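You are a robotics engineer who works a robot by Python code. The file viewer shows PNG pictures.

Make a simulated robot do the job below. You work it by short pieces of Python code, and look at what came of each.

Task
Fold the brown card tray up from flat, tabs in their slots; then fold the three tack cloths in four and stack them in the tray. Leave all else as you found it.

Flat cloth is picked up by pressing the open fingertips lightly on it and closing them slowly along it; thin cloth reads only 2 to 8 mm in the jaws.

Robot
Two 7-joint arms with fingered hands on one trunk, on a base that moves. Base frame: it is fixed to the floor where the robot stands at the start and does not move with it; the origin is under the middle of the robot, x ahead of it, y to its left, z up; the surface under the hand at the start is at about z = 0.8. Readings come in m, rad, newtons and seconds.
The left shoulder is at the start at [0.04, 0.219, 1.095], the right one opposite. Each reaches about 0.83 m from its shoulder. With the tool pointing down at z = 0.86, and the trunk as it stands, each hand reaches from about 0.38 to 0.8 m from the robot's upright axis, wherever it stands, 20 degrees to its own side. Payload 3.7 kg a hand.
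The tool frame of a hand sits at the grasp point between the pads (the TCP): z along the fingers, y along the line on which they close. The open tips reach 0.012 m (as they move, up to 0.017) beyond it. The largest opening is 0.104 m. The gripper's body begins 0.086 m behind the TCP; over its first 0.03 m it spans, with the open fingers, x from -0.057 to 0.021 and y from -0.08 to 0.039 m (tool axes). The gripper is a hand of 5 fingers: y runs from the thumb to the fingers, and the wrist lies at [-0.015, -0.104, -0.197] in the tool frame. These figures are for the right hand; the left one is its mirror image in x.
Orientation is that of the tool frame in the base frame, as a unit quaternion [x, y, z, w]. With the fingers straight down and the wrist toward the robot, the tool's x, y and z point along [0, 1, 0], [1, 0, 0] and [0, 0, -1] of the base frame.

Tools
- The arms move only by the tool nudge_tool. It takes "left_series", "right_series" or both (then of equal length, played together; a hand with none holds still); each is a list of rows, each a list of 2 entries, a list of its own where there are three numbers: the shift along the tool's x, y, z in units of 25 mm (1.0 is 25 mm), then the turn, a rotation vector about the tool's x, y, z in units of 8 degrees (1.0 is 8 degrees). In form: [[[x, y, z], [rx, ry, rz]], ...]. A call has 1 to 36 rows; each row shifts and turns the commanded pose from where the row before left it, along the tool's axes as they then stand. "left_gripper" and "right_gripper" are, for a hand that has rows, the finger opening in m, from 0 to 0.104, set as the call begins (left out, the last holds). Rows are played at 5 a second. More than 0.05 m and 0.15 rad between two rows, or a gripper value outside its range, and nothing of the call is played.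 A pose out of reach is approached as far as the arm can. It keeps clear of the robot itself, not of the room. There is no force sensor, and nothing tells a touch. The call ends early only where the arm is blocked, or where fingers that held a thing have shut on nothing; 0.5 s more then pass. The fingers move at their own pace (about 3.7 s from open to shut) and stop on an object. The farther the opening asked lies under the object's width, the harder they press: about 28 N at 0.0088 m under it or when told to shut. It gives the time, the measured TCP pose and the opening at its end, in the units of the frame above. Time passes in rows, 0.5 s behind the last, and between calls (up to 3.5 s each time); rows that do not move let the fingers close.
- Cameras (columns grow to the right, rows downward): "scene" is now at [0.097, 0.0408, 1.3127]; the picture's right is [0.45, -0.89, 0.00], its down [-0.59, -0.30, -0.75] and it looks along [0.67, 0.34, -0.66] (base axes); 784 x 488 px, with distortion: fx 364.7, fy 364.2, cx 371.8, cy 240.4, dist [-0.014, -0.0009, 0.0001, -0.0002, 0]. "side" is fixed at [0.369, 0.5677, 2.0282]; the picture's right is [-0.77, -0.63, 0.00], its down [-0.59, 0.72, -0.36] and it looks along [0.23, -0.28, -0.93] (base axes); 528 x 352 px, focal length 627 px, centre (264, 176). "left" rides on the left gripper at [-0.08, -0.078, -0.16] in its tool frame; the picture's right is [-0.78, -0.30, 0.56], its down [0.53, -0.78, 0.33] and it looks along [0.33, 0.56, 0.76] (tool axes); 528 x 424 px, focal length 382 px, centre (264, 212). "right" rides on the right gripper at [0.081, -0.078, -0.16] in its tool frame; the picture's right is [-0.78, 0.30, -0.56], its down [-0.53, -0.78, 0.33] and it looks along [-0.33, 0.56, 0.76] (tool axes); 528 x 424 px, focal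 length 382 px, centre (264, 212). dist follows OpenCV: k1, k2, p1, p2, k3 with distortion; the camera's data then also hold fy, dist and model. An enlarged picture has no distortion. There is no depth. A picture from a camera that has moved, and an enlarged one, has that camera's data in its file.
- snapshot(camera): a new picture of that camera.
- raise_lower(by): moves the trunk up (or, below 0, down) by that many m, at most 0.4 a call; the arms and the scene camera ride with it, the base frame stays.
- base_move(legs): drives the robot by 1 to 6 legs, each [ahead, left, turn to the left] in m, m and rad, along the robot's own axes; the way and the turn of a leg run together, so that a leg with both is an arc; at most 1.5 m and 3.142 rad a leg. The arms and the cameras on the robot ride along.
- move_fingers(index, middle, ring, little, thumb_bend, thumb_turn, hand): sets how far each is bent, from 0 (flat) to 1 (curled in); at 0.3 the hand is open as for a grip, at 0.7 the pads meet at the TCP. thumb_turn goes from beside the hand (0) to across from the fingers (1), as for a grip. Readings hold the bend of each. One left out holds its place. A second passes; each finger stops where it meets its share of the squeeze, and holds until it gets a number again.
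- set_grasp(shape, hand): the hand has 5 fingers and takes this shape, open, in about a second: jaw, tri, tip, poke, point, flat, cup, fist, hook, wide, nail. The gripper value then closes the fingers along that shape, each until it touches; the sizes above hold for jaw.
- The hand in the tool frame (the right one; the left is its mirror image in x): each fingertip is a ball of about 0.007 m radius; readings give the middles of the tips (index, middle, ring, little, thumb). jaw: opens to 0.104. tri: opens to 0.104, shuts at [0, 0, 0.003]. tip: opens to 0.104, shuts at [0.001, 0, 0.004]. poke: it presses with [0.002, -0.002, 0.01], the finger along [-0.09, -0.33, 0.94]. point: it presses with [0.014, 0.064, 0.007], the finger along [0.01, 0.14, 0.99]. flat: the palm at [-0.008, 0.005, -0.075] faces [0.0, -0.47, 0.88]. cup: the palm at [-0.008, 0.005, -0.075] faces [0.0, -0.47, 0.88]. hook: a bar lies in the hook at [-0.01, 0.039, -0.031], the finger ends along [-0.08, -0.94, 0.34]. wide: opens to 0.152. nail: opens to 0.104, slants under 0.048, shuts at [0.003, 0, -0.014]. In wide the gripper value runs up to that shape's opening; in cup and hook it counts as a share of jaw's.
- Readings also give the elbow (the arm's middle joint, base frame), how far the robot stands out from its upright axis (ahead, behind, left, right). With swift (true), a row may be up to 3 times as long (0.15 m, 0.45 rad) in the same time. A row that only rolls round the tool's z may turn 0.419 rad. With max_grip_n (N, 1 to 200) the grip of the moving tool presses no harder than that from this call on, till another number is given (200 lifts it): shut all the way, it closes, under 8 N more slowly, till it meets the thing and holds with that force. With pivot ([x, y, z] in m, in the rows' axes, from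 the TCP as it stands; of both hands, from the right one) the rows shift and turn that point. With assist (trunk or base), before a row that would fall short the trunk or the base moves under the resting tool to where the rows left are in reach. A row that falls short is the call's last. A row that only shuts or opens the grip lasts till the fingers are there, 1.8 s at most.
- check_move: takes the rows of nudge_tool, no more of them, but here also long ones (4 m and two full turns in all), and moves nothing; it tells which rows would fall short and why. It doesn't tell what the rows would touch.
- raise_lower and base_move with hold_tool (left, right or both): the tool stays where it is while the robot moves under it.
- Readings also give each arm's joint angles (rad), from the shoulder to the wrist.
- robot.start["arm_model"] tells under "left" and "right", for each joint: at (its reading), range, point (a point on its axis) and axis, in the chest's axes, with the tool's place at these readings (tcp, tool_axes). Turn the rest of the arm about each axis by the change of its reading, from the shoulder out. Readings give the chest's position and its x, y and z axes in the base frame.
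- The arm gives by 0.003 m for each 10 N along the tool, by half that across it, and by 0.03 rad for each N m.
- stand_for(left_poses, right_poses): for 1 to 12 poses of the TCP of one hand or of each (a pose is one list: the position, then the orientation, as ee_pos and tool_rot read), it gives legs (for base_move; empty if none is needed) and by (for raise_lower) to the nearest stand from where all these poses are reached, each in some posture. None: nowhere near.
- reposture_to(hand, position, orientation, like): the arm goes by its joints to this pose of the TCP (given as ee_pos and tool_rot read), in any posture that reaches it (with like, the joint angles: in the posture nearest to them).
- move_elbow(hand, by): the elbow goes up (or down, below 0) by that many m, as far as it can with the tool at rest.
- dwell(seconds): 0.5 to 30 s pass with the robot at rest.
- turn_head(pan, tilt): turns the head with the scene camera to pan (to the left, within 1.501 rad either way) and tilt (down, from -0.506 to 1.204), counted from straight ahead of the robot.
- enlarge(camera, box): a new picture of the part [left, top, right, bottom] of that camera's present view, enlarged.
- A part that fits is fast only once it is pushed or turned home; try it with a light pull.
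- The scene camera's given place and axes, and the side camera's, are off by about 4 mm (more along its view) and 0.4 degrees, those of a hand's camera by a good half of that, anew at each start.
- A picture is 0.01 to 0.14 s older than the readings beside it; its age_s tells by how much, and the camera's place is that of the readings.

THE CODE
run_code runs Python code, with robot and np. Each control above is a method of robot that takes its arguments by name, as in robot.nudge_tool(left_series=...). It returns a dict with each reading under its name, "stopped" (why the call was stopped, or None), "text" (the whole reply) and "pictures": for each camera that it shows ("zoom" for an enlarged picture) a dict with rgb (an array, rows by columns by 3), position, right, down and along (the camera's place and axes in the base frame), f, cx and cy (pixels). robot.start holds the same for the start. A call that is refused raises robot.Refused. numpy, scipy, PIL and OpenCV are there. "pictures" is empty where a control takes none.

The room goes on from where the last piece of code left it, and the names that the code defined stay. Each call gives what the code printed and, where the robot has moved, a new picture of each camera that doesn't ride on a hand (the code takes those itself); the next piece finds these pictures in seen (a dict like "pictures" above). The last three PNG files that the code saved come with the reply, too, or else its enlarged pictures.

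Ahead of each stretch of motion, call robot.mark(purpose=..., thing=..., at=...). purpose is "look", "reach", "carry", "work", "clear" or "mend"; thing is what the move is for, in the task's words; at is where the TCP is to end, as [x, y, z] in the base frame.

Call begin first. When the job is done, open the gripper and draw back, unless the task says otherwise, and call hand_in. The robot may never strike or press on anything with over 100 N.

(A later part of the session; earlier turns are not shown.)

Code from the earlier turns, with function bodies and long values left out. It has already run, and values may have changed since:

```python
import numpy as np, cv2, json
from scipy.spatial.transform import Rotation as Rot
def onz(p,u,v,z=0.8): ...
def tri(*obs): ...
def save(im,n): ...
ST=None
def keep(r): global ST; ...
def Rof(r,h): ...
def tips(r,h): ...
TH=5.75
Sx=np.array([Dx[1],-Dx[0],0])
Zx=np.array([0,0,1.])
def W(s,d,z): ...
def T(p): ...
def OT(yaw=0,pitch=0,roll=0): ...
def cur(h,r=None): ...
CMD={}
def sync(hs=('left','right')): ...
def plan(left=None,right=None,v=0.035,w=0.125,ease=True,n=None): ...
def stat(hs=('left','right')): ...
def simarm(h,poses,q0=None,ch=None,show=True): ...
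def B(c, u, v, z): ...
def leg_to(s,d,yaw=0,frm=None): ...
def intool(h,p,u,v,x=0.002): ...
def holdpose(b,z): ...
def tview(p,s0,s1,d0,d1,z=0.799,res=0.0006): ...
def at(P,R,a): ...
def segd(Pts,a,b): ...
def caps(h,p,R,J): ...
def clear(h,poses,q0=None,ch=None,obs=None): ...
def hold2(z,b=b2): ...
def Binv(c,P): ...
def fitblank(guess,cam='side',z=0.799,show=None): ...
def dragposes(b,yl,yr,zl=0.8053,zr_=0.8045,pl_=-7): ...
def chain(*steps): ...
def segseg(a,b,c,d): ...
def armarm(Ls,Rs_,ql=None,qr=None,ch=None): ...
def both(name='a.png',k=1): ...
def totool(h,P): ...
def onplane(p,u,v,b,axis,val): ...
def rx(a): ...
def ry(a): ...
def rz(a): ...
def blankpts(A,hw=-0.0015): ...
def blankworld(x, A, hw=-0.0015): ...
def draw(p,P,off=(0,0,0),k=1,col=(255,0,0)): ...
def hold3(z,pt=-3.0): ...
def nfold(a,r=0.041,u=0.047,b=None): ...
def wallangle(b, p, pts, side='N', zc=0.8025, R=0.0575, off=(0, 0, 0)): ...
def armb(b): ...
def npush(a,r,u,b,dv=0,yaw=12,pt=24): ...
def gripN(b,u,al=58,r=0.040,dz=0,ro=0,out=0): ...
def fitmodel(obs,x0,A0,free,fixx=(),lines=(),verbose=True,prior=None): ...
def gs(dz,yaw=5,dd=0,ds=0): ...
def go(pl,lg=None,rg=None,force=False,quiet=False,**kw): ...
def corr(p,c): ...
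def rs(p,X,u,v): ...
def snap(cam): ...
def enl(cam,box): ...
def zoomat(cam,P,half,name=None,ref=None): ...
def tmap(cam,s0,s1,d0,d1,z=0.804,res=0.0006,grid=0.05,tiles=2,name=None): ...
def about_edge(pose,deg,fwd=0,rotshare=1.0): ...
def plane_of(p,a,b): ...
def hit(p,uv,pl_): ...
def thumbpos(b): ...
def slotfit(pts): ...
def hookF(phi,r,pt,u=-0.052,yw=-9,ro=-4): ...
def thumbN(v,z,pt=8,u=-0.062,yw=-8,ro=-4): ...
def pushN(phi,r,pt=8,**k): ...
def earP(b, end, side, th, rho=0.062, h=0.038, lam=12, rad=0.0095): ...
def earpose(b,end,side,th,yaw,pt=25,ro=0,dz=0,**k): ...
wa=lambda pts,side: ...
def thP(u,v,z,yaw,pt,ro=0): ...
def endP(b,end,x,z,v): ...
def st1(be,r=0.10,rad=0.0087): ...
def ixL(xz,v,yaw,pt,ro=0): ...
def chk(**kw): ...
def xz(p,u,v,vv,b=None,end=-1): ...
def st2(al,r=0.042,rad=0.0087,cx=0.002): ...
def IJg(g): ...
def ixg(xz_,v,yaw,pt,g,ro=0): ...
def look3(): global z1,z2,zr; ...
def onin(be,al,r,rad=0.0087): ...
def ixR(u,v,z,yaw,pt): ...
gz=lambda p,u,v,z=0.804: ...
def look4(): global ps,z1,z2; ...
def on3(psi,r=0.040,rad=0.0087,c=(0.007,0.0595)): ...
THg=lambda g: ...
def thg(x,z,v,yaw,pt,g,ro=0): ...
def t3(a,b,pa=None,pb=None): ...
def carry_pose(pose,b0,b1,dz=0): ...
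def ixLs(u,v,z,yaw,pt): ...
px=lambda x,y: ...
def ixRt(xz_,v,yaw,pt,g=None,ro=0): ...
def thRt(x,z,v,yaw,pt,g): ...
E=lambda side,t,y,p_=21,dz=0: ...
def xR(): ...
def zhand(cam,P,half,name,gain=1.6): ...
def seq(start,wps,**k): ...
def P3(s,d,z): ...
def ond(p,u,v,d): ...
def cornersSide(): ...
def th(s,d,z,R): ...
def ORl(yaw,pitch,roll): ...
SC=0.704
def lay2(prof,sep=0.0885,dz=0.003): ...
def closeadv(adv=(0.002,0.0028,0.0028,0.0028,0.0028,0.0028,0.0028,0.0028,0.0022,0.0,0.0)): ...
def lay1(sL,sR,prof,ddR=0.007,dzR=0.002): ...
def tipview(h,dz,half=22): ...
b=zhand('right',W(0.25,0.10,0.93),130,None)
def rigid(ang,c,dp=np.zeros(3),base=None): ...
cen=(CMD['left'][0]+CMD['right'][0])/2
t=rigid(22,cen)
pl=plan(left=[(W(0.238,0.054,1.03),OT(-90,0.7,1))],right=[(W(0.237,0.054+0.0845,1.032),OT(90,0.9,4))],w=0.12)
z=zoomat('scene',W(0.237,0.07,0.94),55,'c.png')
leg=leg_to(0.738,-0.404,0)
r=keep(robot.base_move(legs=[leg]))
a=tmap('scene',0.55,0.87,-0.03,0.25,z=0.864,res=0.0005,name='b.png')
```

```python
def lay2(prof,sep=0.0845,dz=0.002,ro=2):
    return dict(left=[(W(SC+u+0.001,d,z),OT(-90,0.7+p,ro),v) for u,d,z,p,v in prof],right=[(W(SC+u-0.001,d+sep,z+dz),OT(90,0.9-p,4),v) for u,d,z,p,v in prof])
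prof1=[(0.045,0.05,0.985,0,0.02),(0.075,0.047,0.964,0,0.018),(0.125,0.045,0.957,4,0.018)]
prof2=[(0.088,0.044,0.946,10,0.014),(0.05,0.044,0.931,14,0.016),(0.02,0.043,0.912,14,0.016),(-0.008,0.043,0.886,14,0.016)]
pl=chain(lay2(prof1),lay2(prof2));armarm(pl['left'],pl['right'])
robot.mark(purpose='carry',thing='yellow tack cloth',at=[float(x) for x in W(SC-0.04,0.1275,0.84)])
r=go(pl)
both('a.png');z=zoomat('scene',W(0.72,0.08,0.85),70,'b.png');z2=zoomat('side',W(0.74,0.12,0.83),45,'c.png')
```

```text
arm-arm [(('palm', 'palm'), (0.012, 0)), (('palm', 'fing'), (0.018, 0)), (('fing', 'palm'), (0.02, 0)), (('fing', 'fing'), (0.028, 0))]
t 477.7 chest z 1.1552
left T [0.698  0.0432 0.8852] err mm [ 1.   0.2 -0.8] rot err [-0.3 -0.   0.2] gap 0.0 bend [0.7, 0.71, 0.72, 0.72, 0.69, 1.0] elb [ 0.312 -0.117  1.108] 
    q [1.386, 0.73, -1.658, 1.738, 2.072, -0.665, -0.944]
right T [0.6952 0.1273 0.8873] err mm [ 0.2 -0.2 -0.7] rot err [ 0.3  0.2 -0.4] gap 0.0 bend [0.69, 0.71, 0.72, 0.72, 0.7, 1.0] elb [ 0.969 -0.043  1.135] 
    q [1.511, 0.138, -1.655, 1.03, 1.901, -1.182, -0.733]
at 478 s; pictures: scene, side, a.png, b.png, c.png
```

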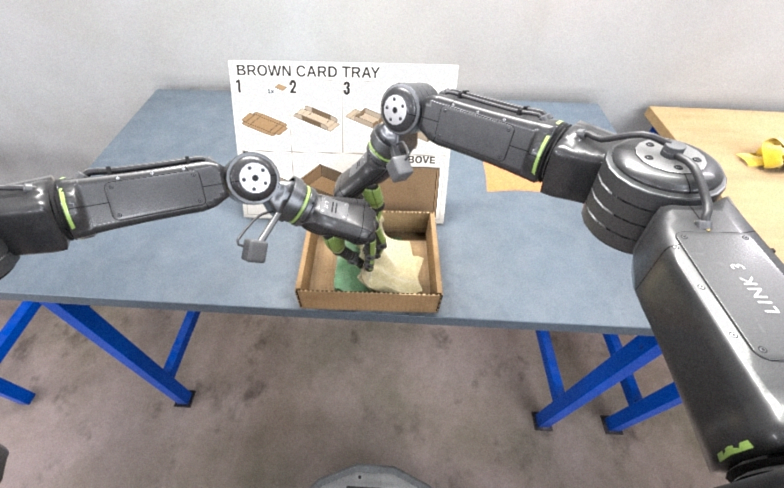

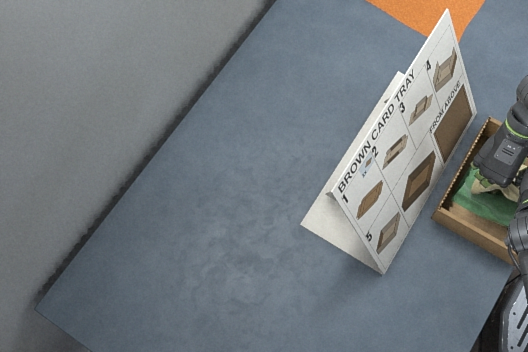

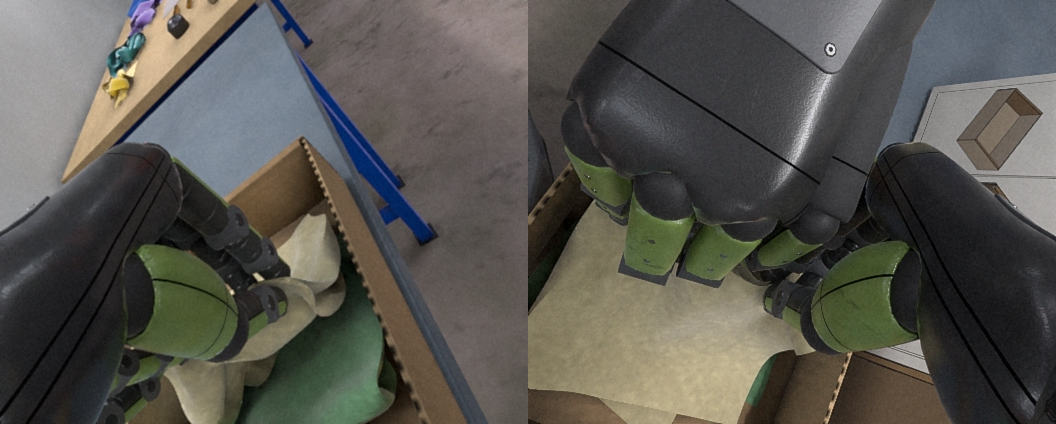

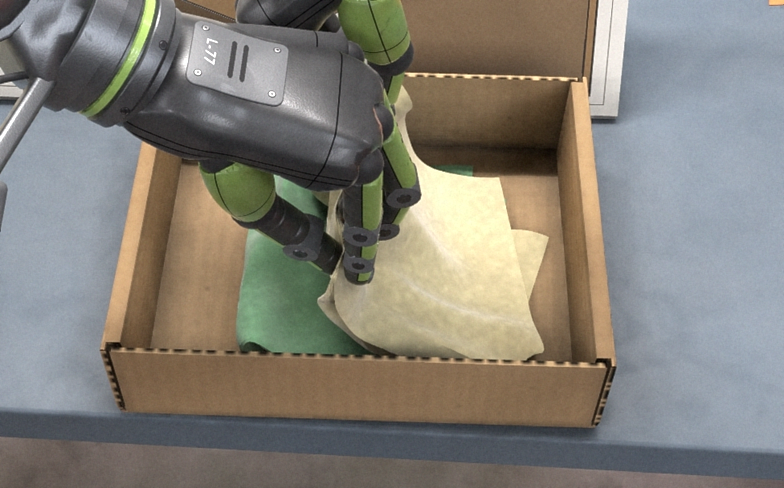

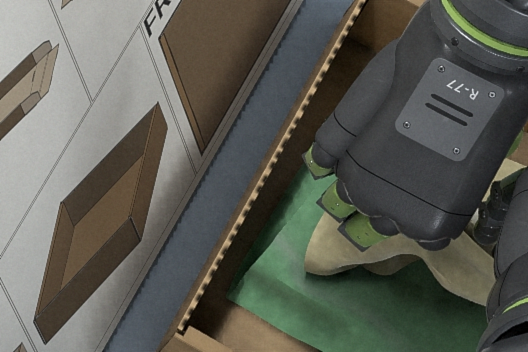

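```python
a=zhand('left',W(0.70,0.09,0.84),130,None);b=zhand('right',W(0.77,0.11,0.82),130,None);save(np.clip(np.hstack([a['rgb'],b['rgb']])*1.5,0,255).astype('uint8'),'a.png')
z2=zoomat('side',W(0.70,0.13,0.83),28,None);save(np.clip(cv2.resize(z2['rgb'],None,fx=1.6,fy=1.6,interpolation=cv2.INTER_CUBIC)*1.6,0,255).astype('uint8'),'b.png')
c=tmap('scene',0.55,0.87,-0.03,0.25,z=0.808,res=0.0005,name='c.png')
```

```text
at 478 s; pictures: a.png, b.png, c.png
```

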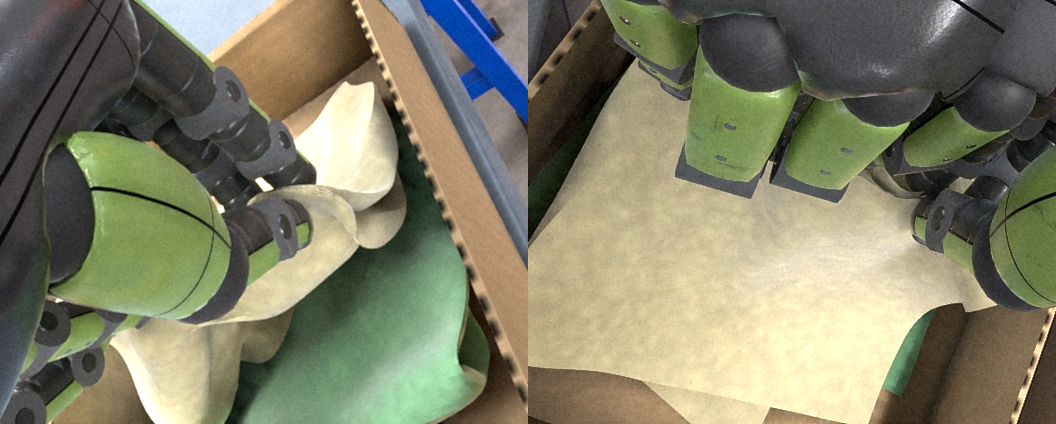

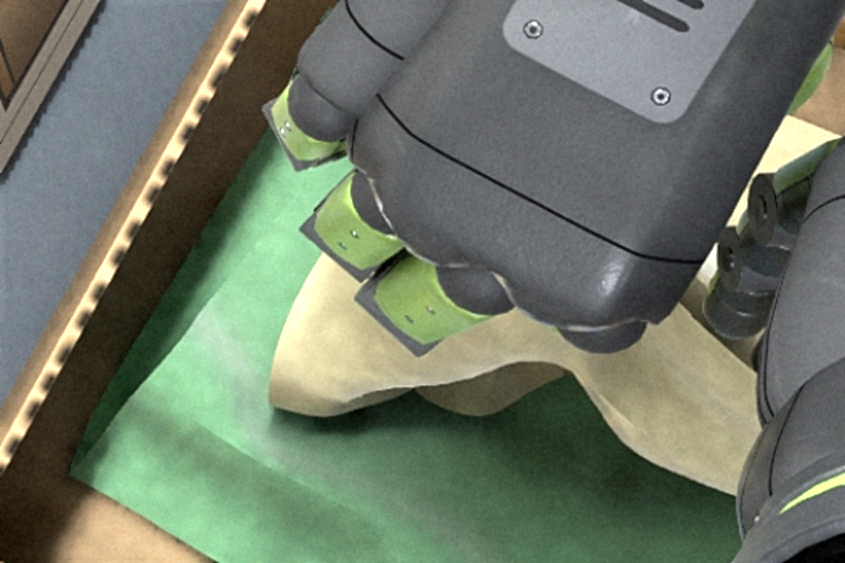

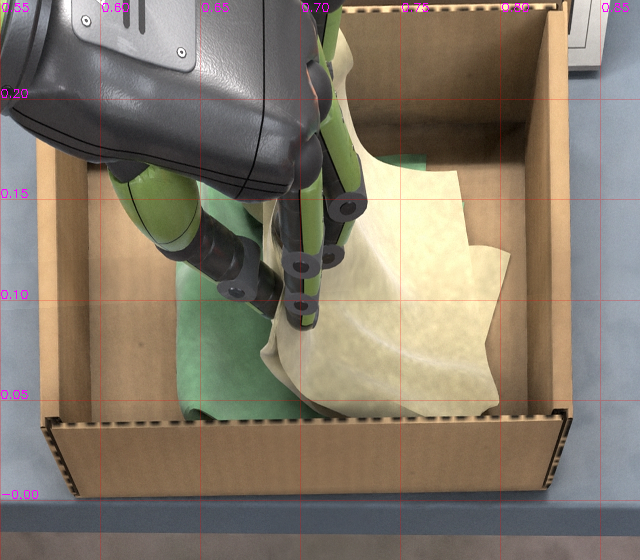

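```python
robot.mark(purpose='mend',thing='yellow tack cloth',at=[float(x) for x in W(1.10,0.14,1.032)])
pl=plan(**lay2([(0.012,0.046,0.93,8,0.018),(0.026,0.054,1.03,0,0.024)]))
r=go(pl,quiet=True)
z=zoomat('scene',W(0.72,0.08,0.90),70,'c.png')
leg=leg_to(1.10,-0.404,0);print(leg)
r=keep(robot.base_move(legs=[leg]));sync();print(r['stopped'],T(np.r_[ST['robot x, y, heading'][:2],0]),np.degrees(ST['robot x, y, heading'][2])-TH);stat()
both('a.png');z2=zoomat('side',W(0.70,0.10,0.83),50,'b.png')
```

```text
[-0.007851261404251384, -0.37018006589944125, -0.010643568010326052]
None [ 1.1002 -0.4107  0.    ] -0.306900946257179
t 483.3 chest z 1.1538
left T [1.1099 0.0461 1.0294] err mm [0. 0. 0.] rot err [0. 0. 0.] gap 0.0 bend [0.7, 0.71, 0.72, 0.72, 0.69, 1.0] elb [ 0.744 -0.087  1.222] 
    q [1.817, 0.515, -1.67, 1.658, 2.08, -0.972, -0.55]
right T [1.1092 0.1297 1.0318] err mm [0. 0. 0.] rot err [0. 0. 0.] gap 0.0 bend [0.69, 0.71, 0.72, 0.72, 0.7, 1.0] elb [ 1.407 -0.065  1.182] 
    q [1.656, 0.335, -1.463, 1.122, 2.089, -1.293, -0.782]
at 484 s; pictures: scene, side, c.png, a.png, b.png
```

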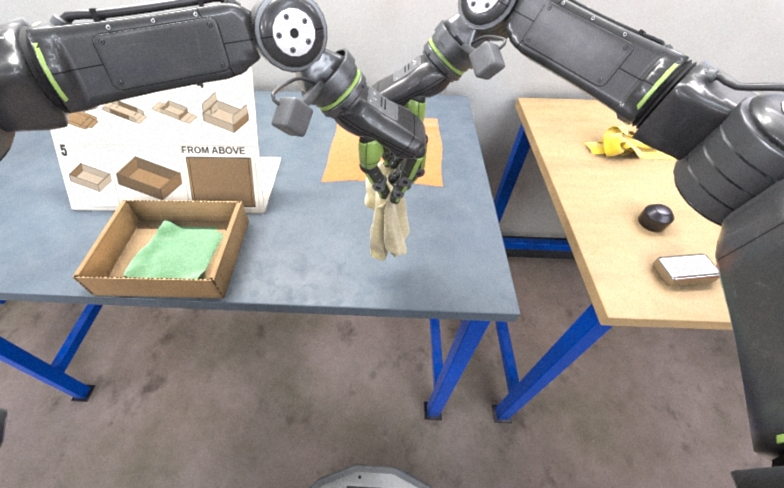

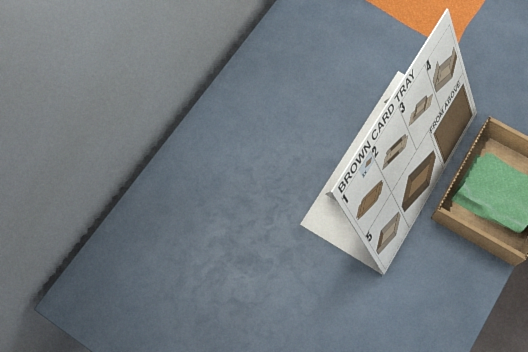

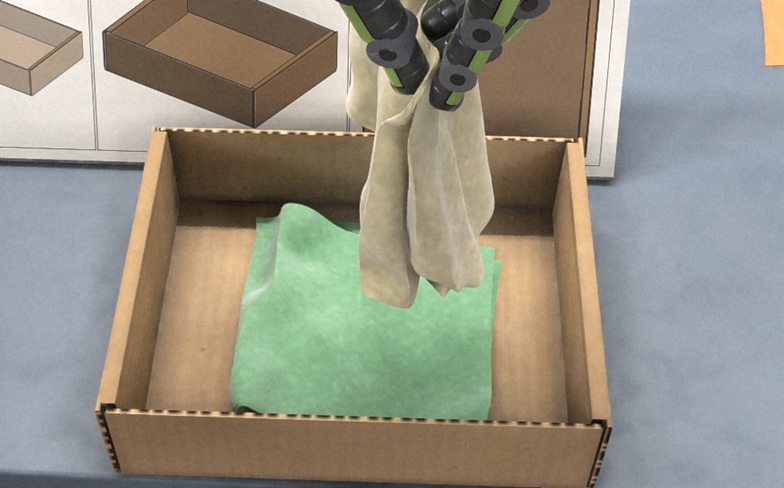

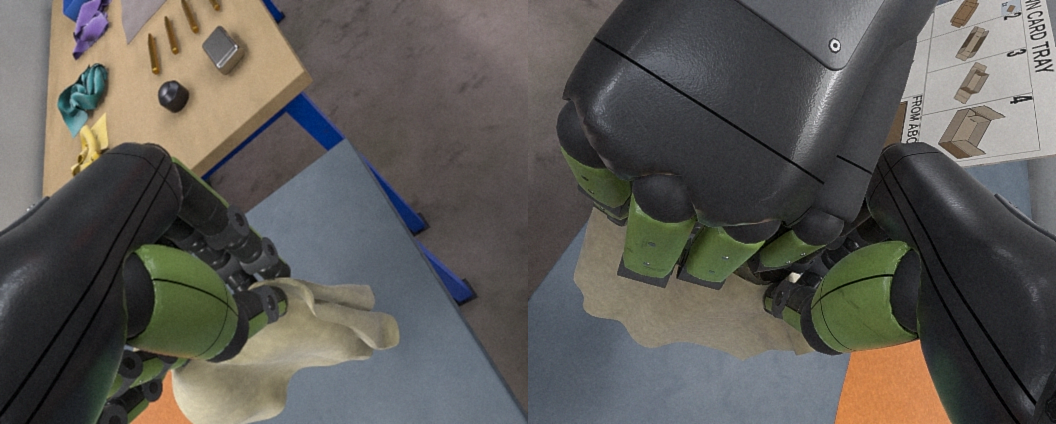

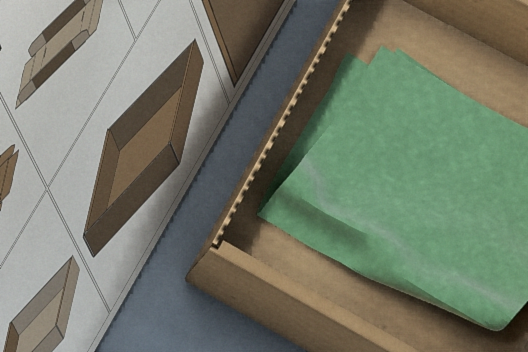

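```python
stat()
def layT(prof,sep=0.0845,dz=0.002,ro=2):
    return dict(left=[(W(s+0.001,d,z),OT(-90,0.7+p,ro),v) for s,d,z,p,v in prof],right=[(W(s-0.001,d+sep,z+dz),OT(90,0.9-p,4),v) for s,d,z,p,v in prof])
prof=[(1.13,0.062,0.96,0,0.022),(1.128,0.066,0.925,0,0.015),(1.105,0.066,0.90,4,0.016),(1.07,0.066,0.872,8,0.016),(1.042,0.066,0.845,10,0.014),(1.028,0.066,0.828,10,0.01)]
pl=plan(**layT(prof));armarm(pl['left'],pl['right'])
robot.mark(purpose='mend',thing='yellow tack cloth',at=[float(x) for x in pl['right'][-1][0]])
r=go(pl)
both('a.png');a=tmap('scene',0.9,1.30,-0.03,0.30,z=0.803,res=0.0005,name='b.png')
```

```text
t 483.3 chest z 1.1538
left T [1.1099 0.0461 1.0294] err mm [0. 0. 0.] rot err [0. 0. 0.] gap 0.0 bend [0.7, 0.71, 0.72, 0.72, 0.69, 1.0] elb [ 0.744 -0.087  1.222] 
    q [1.817, 0.515, -1.67, 1.658, 2.08, -0.972, -0.55]
right T [1.1092 0.1297 1.0318] err mm [0. 0. 0.] rot err [0. 0. 0.] gap 0.0 bend [0.69, 0.71, 0.72, 0.72, 0.7, 1.0] elb [ 1.407 -0.065  1.182] 
    q [1.656, 0.335, -1.463, 1.122, 2.089, -1.293, -0.782]
arm-arm [(('palm', 'palm'), (0.013, 0)), (('palm', 'fing'), (0.019, 0)), (('fing', 'palm'), (0.02, 0)), (('fing', 'fing'), (0.029, 0))]
t 488.1 chest z 1.1551
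left T [1.0282 0.0658 0.8276] err mm [-0.8 -0.2 -0.4] rot err [-0.3 -0.3  0.1] gap 0.0 bend [0.7, 0.71, 0.72, 0.72, 0.69, 1.0] elb [ 0.686 -0.126  1.081] 
    q [1.272, 0.73, -1.623, 1.559, 2.082, -0.744, -1.126]
right T [1.0254 0.1511 0.8296] err mm [-1.6  0.6 -0.4] rot err [-0.2 -0.1 -0.3] gap 0.0 bend [0.69, 0.71, 0.72, 0.72, 0.7, 1.0] elb [ 1.257 -0.064  1.093] 
    q [1.368, -0.141, -1.583, 0.504, 1.913, -1.182, -1.028]
at 488 s; pictures: scene, side, a.png, b.png
```

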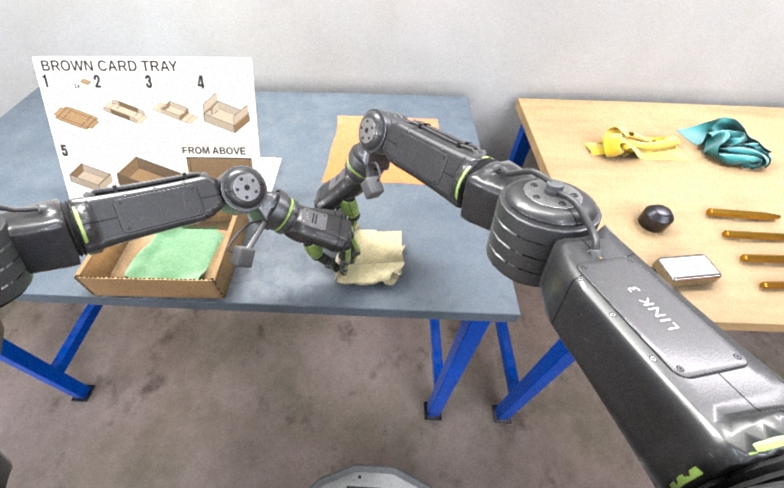

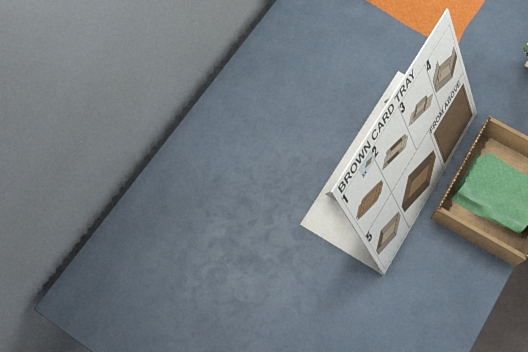

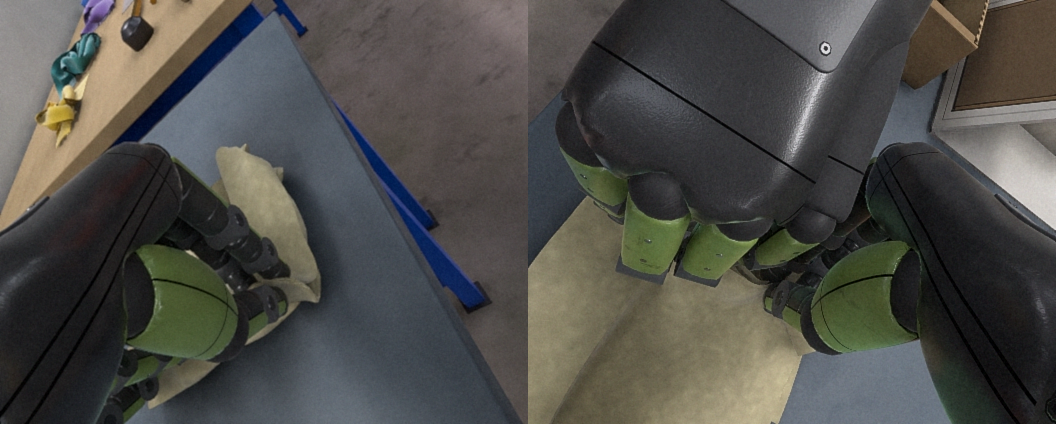

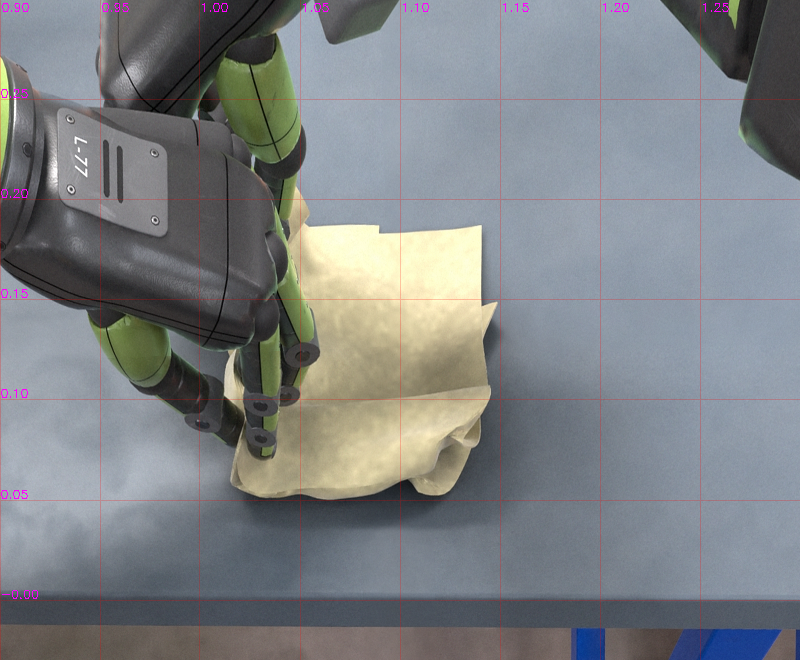

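```python
pL,pR=CMD['left'][0],CMD['right'][0]
pl=chain(dict(wait=4),dict(left=[(pL+Zx*0.022,CMD['left'][1],0.01),(W(1.025,0.066,0.872),OT(-88,4,1),0.015),(W(1.03,0.085,0.875),OT(-80,1,0)),(W(1.05,0.15,0.868),OT(-68,0.7,0))],
     right=[(pR+Zx*0.022,CMD['right'][1],0.01),(W(1.05,0.156,0.877),OT(88,-3,3),0.015),(W(1.16,0.155,0.885),OT(80,0,0)),(W(1.26,0.135,0.885),OT(70,0.9,0))],v=0.03))
armarm(pl['left'],pl['right']);clear('left',pl['left']);print(len(pl['left']))
r=go(pl,lg=0.028,rg=0.028)
both('a.png');a=tmap('scene',0.9,1.30,-0.03,0.30,z=0.803,res=0.0005,name='b.png')
a=tmap('left',0.97,1.22,0.02,0.25,z=0.803,res=0.0005,tiles=1);b=tmap('right',0.97,1.22,0.02,0.25,z=0.803,res=0.0005,tiles=1);save(np.hstack([a,b]),'c.png')
```

```text
arm-arm [(('fing', 'fing'), (0.01, 11)), (('palm', 'palm'), (0.013, 6)), (('palm', 'fing'), (0.016, 7)), (('fing', 'palm'), (0.02, 9))]
left board clearance {'upper': 0.363, 'fore': 0.185, 'wrist': 0.18, 'palm': 0.179, 'fing': 0.206, 'cam': 0.231} lowest elbow 1.08 max err 0.0001 limit margin 0.78
17
t 492.5 chest z 1.1548
left T [1.0504 0.1497 0.8679] err mm [ 0.4 -0.3 -0.1] rot err [-0.3  0.2 -0.2] gap 0.0274 bend [0.59, 0.59, 0.59, 0.59, 0.59, 1.0] elb [ 0.743 -0.08   1.136] 
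    q [1.517, 0.517, -1.782, 1.358, 1.892, -0.719, -0.51]
right T [1.2602 0.135  0.8853] err mm [0.2 0.  0.3] rot err [-0.1 -0.1 -0. ] gap 0.0274 bend [0.59, 0.59, 0.59, 0.59, 0.59, 1.0] elb [ 1.527 -0.134  1.116] 
    q [1.405, 0.771, -1.545, 1.435, 1.881, -0.927, -0.724]
at 493 s; pictures: scene, side, a.png, b.png, c.png
```

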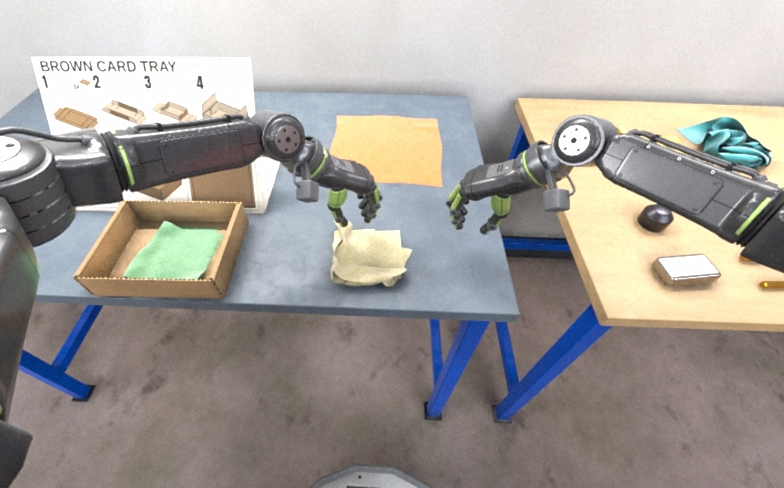

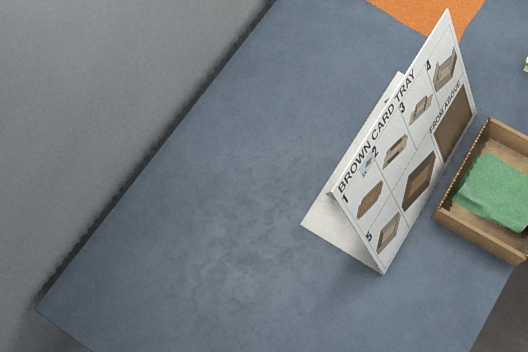

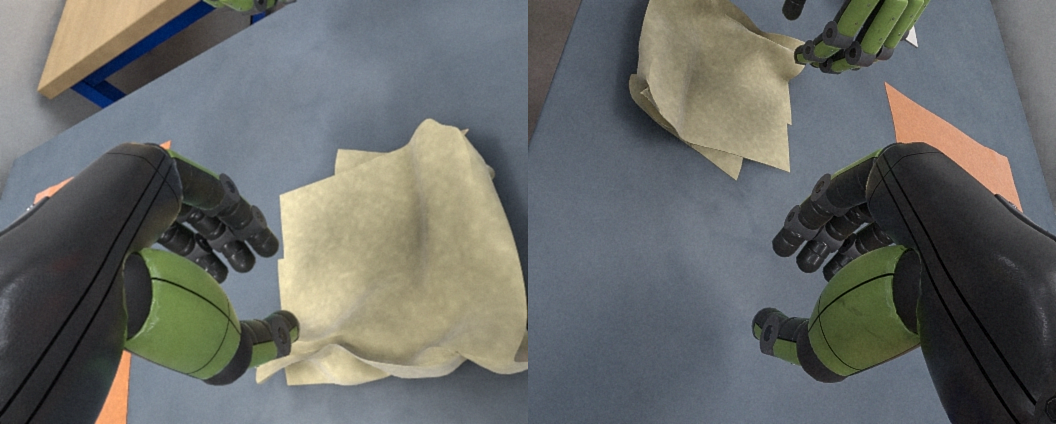

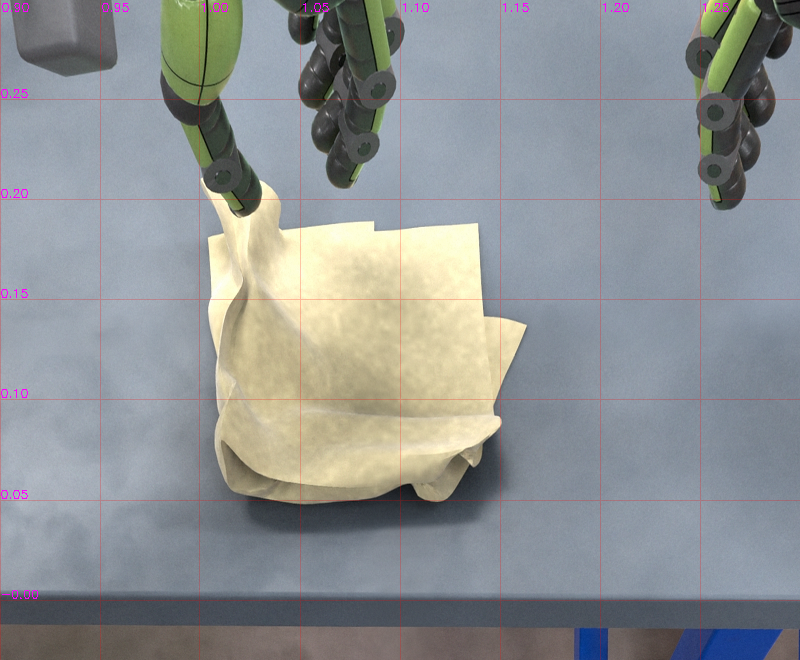

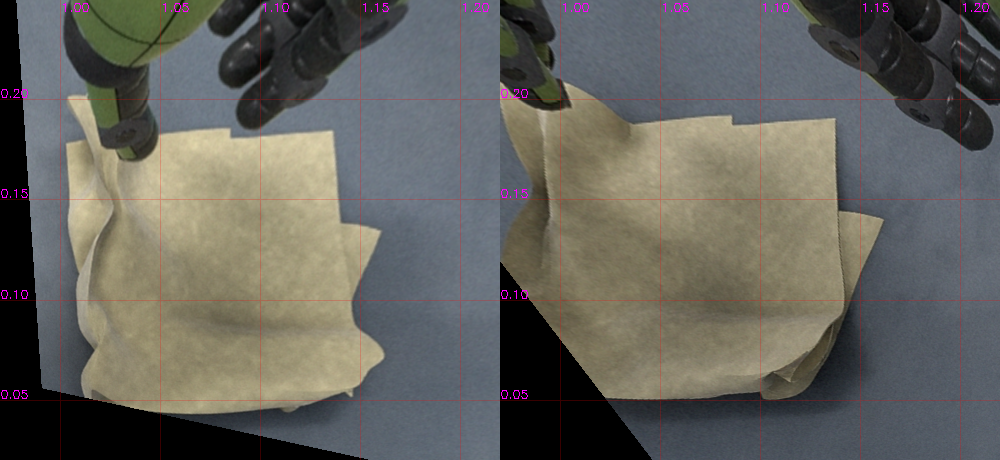

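```python
RA=OT(-75,0.6,0);hd=RA[:,1].copy();hd[2]=0;hd/=np.linalg.norm(hd)
PA=W(1.1135,0.1645,0.8085)
robot.mark(purpose='mend',thing='yellow tack cloth',at=[float(x) for x in PA])
pl=plan(left=[(PA+Zx*0.03-hd*0.004,RA,0.025),(PA,RA,0.009)])
r=go(pl,lg=0.021)
print(np.array([T(x) for x in tips(ST,'left')]).round(4))
a=zhand('left',PA,90,'a.png',gain=1.3);a=tmap('scene',0.97,1.22,0.02,0.25,z=0.803,res=0.0004,name='b.png')
```

```text
t 494.6 chest z 1.1538
left T [1.1151 0.1651 0.8121] err mm [1.6 0.6 3.6] rot err [-0.2 -0.3  0.1] gap 0.0218 bend [0.63, 0.62, 0.62, 0.62, 0.62, 1.0] elb [ 0.819 -0.06   1.091] 
    q [1.375, 0.265, -1.73, 1.037, 1.958, -0.745, -0.752]
[[1.133  0.1638 0.8076]
 [1.1297 0.1806 0.8076]
 [1.1267 0.196  0.8129]
 [1.1232 0.2114 0.8244]
 [1.0982 0.1607 0.8081]]
at 495 s; pictures: scene, side, a.png, b.png
```

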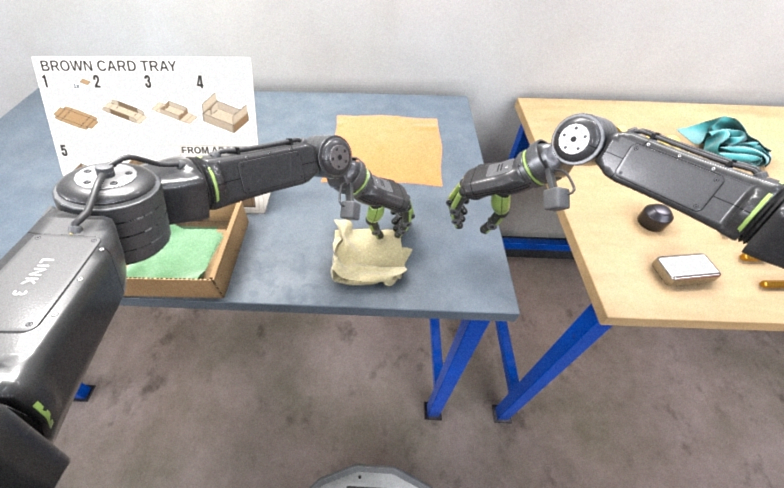

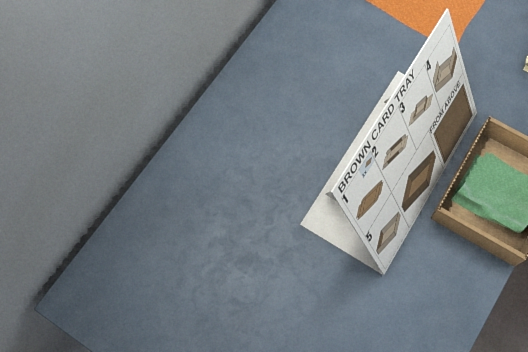

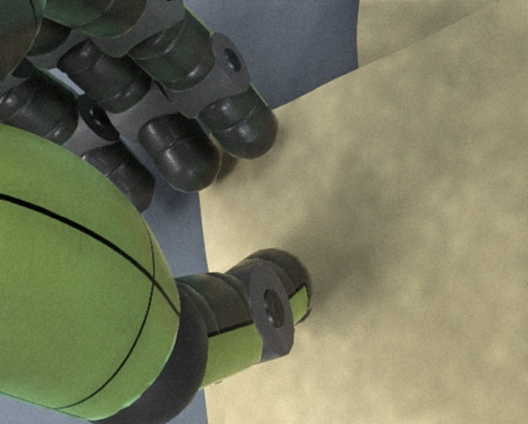

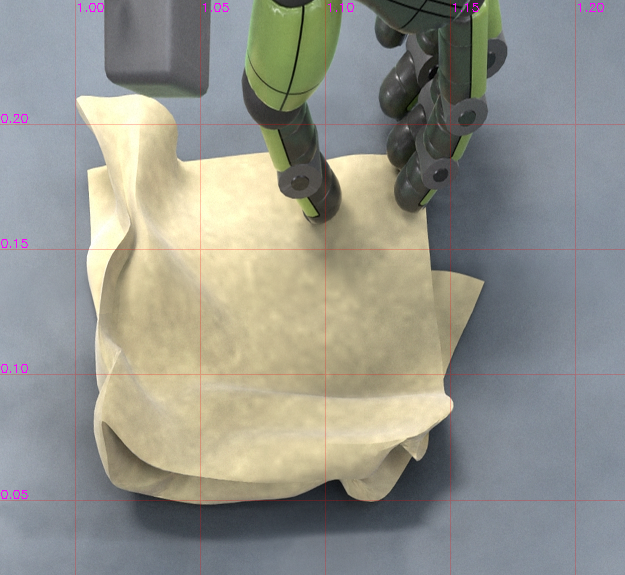

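```python
p0,R0=CMD['left'];c=np.cumsum([0.001,0.0025,0.0025,0.0022,0.0005,0,0])
r=go({'left':[(p0+hd*x,R0) for x in c]},lg=0)
print(np.array([T(x) for x in tips(ST,'left')]).round(4))
a=zhand('left',cur('left')[0],90,'a.png',gain=1.3);a=tmap('scene',0.97,1.22,0.02,0.25,z=0.803,res=0.0004,name='b.png')
```

```text
t 497.8 chest z 1.1537
left T [1.1216 0.1675 0.8112] err mm [-0.3  0.7  2.7] rot err [-0.  -0.4  0.1] gap 0.0 bend [0.72, 0.71, 0.72, 0.72, 0.73, 1.0] elb [ 0.826 -0.06   1.089] 
    q [1.372, 0.243, -1.726, 1.012, 1.955, -0.747, -0.752]
[[1.1211 0.1609 0.8089]
 [1.1215 0.1771 0.8077]
 [1.1141 0.1933 0.8115]
 [1.1119 0.2088 0.824 ]
 [1.1216 0.1697 0.8115]]
at 498 s; pictures: scene, side, a.png, b.png
```

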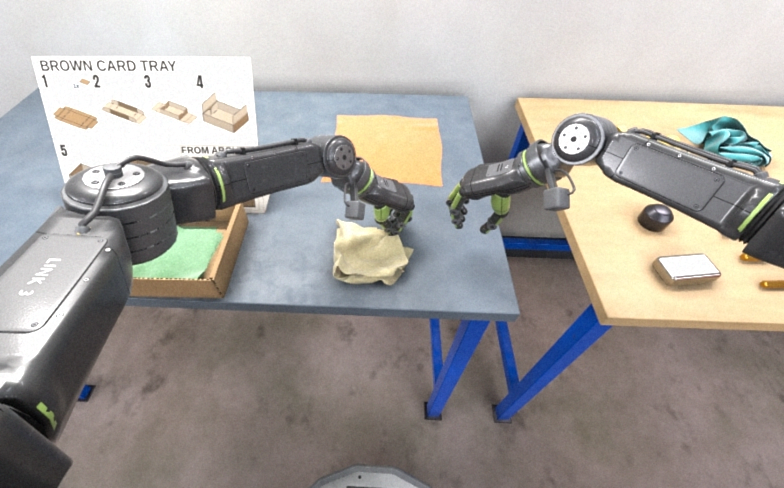

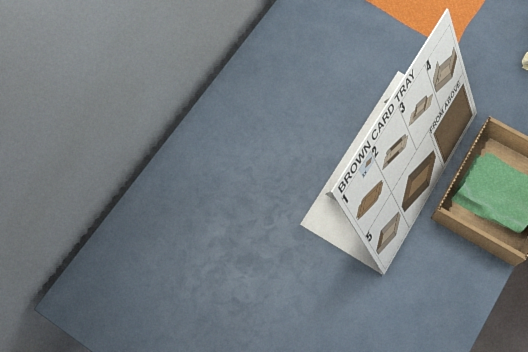

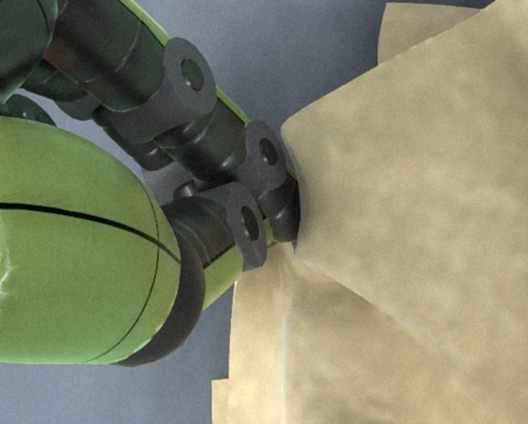

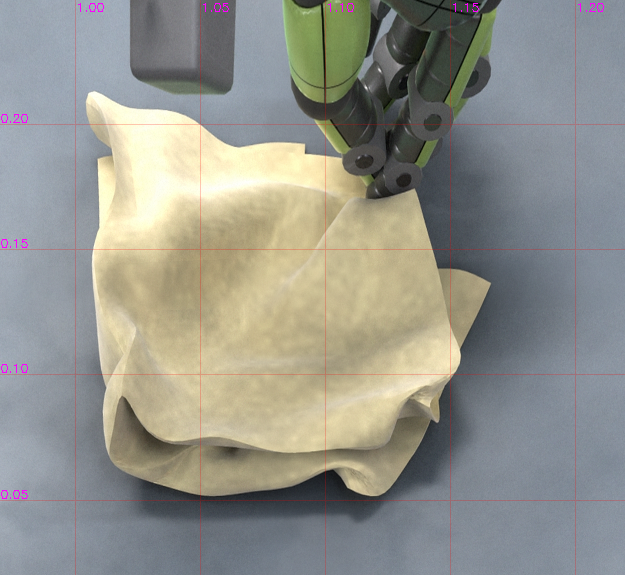

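```python
p0,R0=CMD['left']
pl=plan(left=[(p0+Zx*0.02,R0,0.01),(W(1.105,0.16,0.875),OT(-68,0,0),0.018)])
r=go(pl)
print(np.array([T(x) for x in tips(ST,'left')]).round(4))
a=zhand('left',cur('left')[0],120,'a.png',gain=1.3);z=zoomat('scene',W(1.09,0.13,0.84),45,'b.png');a=zhand('right',W(1.11,0.15,0.84),100,'c.png',gain=1.3)
```

```text
t 499.4 chest z 1.1536
left T [1.105  0.1598 0.8747] err mm [-0.  -0.2 -0.3] rot err [-0.2 -0.2  0.1] gap 0.0 bend [0.72, 0.7, 0.71, 0.71, 0.73, 1.0] elb [ 0.79  -0.061  1.145] 
    q [1.555, 0.356, -1.822, 1.258, 1.892, -0.703, -0.424]
[[1.1068 0.1531 0.871 ]
 [1.1046 0.1727 0.8712]
 [1.0987 0.1856 0.8739]
 [1.0937 0.2    0.8869]
 [1.1052 0.1634 0.8748]]
at 499 s; pictures: scene, side, a.png, b.png, c.png
```

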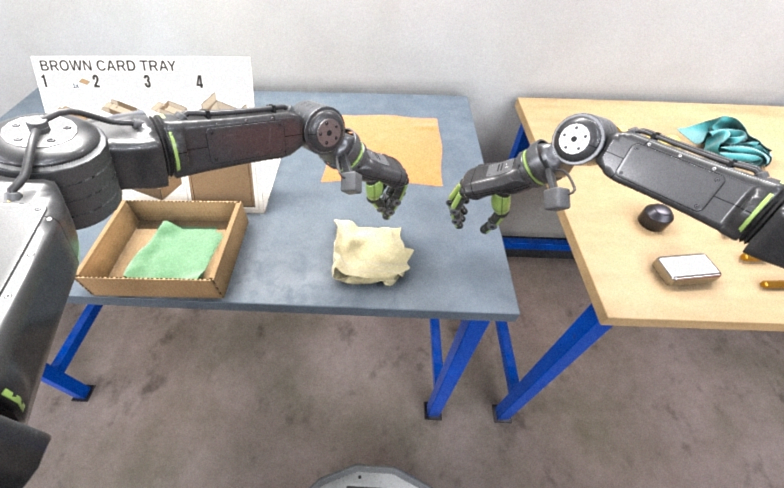

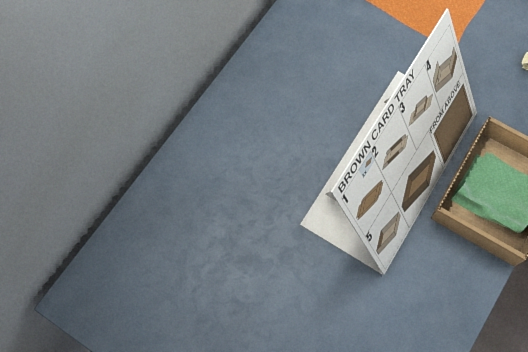

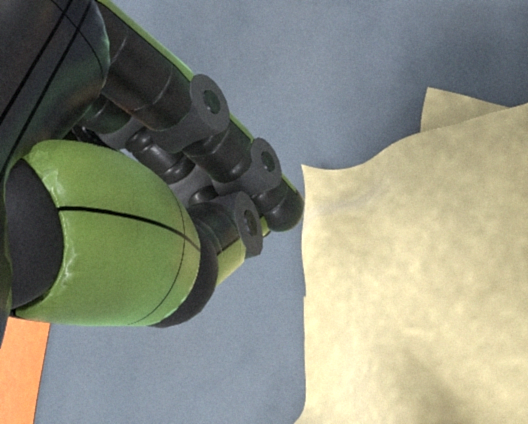

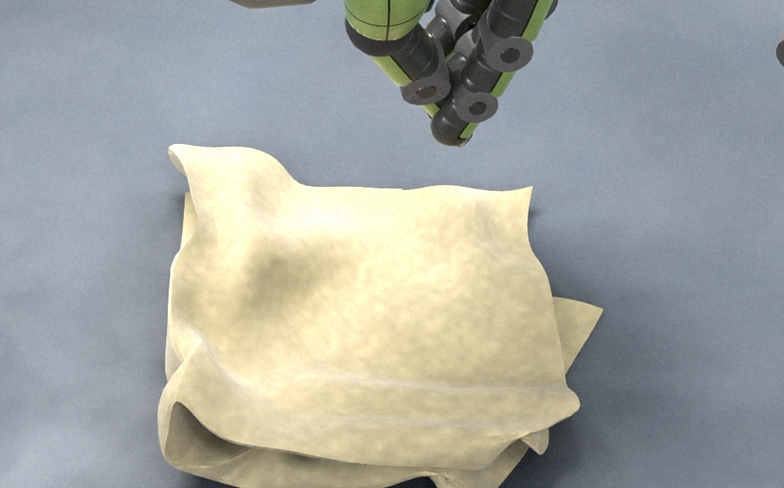

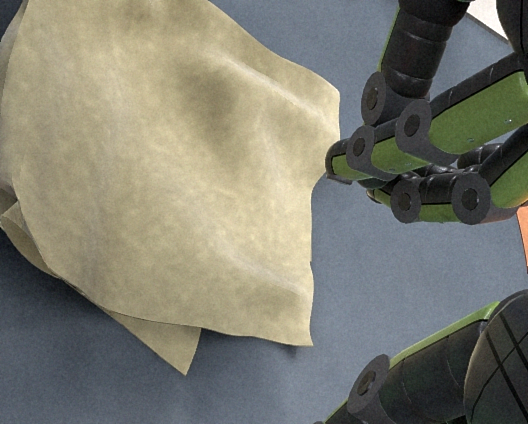

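```python
RB=OT(-75,7,0)
pl=chain(dict(left=[th(1.122,0.168,0.835,RB)+(0.012,)]),dict(wait=3),dict(left=[th(1.122,0.168,0.8058,RB)],v=0.012),dict(left=[th(1.164,0.174,0.8058,RB)],v=0.011))
armarm(pl['left'],[CMD['right']])
r=go(pl,lg=0.045)
print(np.array([T(x) for x in tips(ST,'left')]).round(4))
a=tmap('scene',0.97,1.25,0.02,0.25,z=0.803,res=0.0004,name='b.png');a=tmap('left',1.0,1.25,0.05,0.25,z=0.803,res=0.0004,tiles=1,name='a.png',grid=0.025)
```

```text
arm-arm [(('fing', 'fing'), (-0.024, 17)), (('palm', 'fing'), (-0.021, 17)), (('palm', 'palm'), (0.03, 17)), (('fing', 'palm'), (0.034, 17))]
t 503.5 chest z 1.1542
left T [1.1924 0.1823 0.8158] err mm [-0.   0.6  3.4] rot err [ 0.2 -0.1  0.3] gap 0.0442 bend [0.52, 0.52, 0.53, 0.53, 0.53, 1.0] elb [ 0.885 -0.059  1.073] 
    q [1.316, 0.059, -1.639, 0.785, 2.014, -0.728, -0.859]
[[1.2235 0.1835 0.8157]
 [1.2189 0.201  0.8151]
 [1.2136 0.2162 0.8199]
 [1.2106 0.2319 0.8308]
 [1.1637 0.1741 0.809 ]]
at 503 s; pictures: scene, side, b.png, a.png
```

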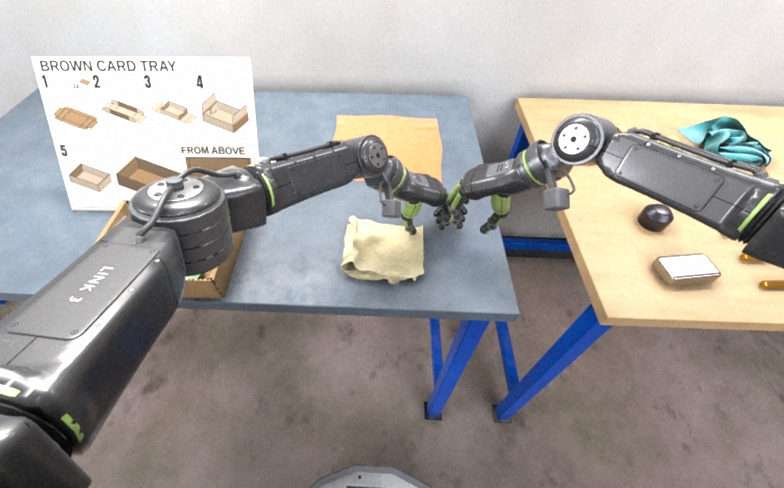

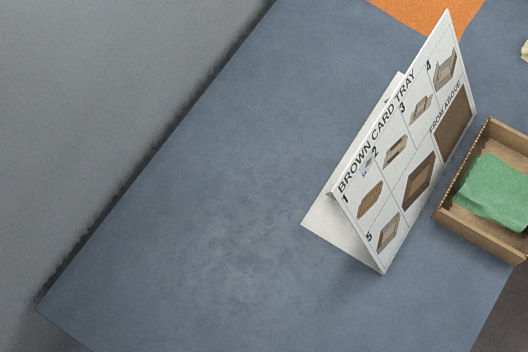

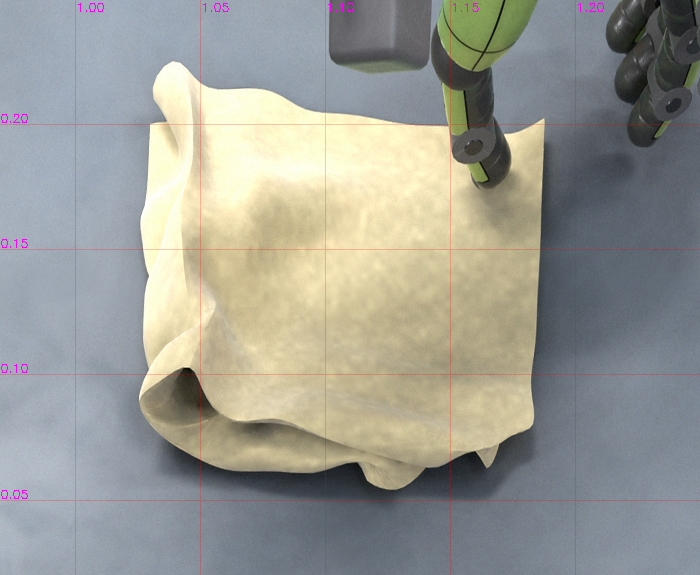

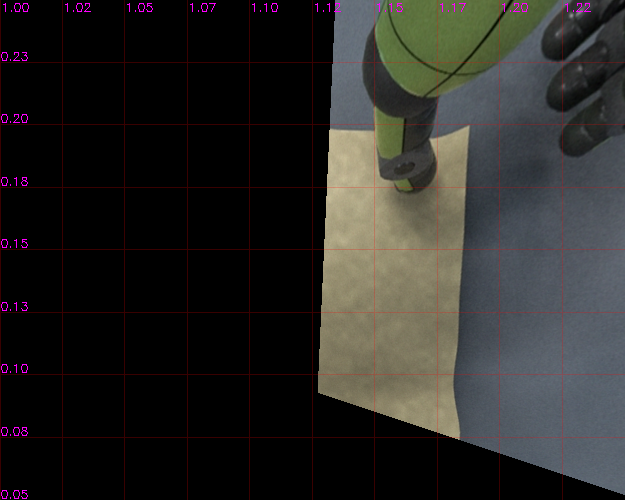

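```python
stat()
a=zhand('right',W(1.15,0.17,0.81),150,'a.png',gain=1.3);z=zoomat('scene',W(1.22,0.18,0.87),30,'b.png');z2=zoomat('side',W(1.05,0.2,0.81),25,'c.png')
def gap2(Ls,Rs):
    n=max(len(Ls),len(Rs));best=9
    rl=simarm('left',Ls,None,None,False);rr=simarm('right',Rs,None,None,False)
    for i in range(n):
        a_=min(i,len(Ls)-1);b_=min(i,len(Rs)-1);CL=caps('left',*Ls[a_],rl[a_][2]);CR=caps('right',*Rs[b_],rr[b_][2])
        for x in CL.values():
            for y in CR.values(): best=min(best,segseg(x[0],x[1],y[0],y[1])-x[2]-y[2])
    return best
def sgo(pl,*a,lim=0.004,**k):
    g=gap2(pl.get('left',[CMD['left']]),pl.get('right',[CMD['right']]));g0=gap2([CMD['left']],[CMD['right']])
    print('hand gap %.3f (start %.3f)'%(g,g0))
    if g<min(lim,g0-0.002): raise RuntimeError('hands too close')
    return go(pl,*a,**k)
```

```text
t 503.5 chest z 1.1542
left T [1.1924 0.1823 0.8158] err mm [-0.   0.6  3.4] rot err [ 0.2 -0.1  0.3] gap 0.0442 bend [0.52, 0.52, 0.53, 0.53, 0.53, 1.0] elb [ 0.885 -0.059  1.073] 
    q [1.316, 0.059, -1.639, 0.785, 2.014, -0.728, -0.859]
right T [1.2603 0.1349 0.8854] err mm [ 0.3 -0.1  0.4] rot err [-0.2  0.  -0. ] gap 0.0274 bend [0.59, 0.59, 0.59, 0.59, 0.59, 1.0] elb [ 1.526 -0.133  1.12 ] 
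    q [1.428, 0.77, -1.58, 1.431, 1.906, -0.915, -0.731]
at 503 s; pictures: a.png, b.png, c.png
```

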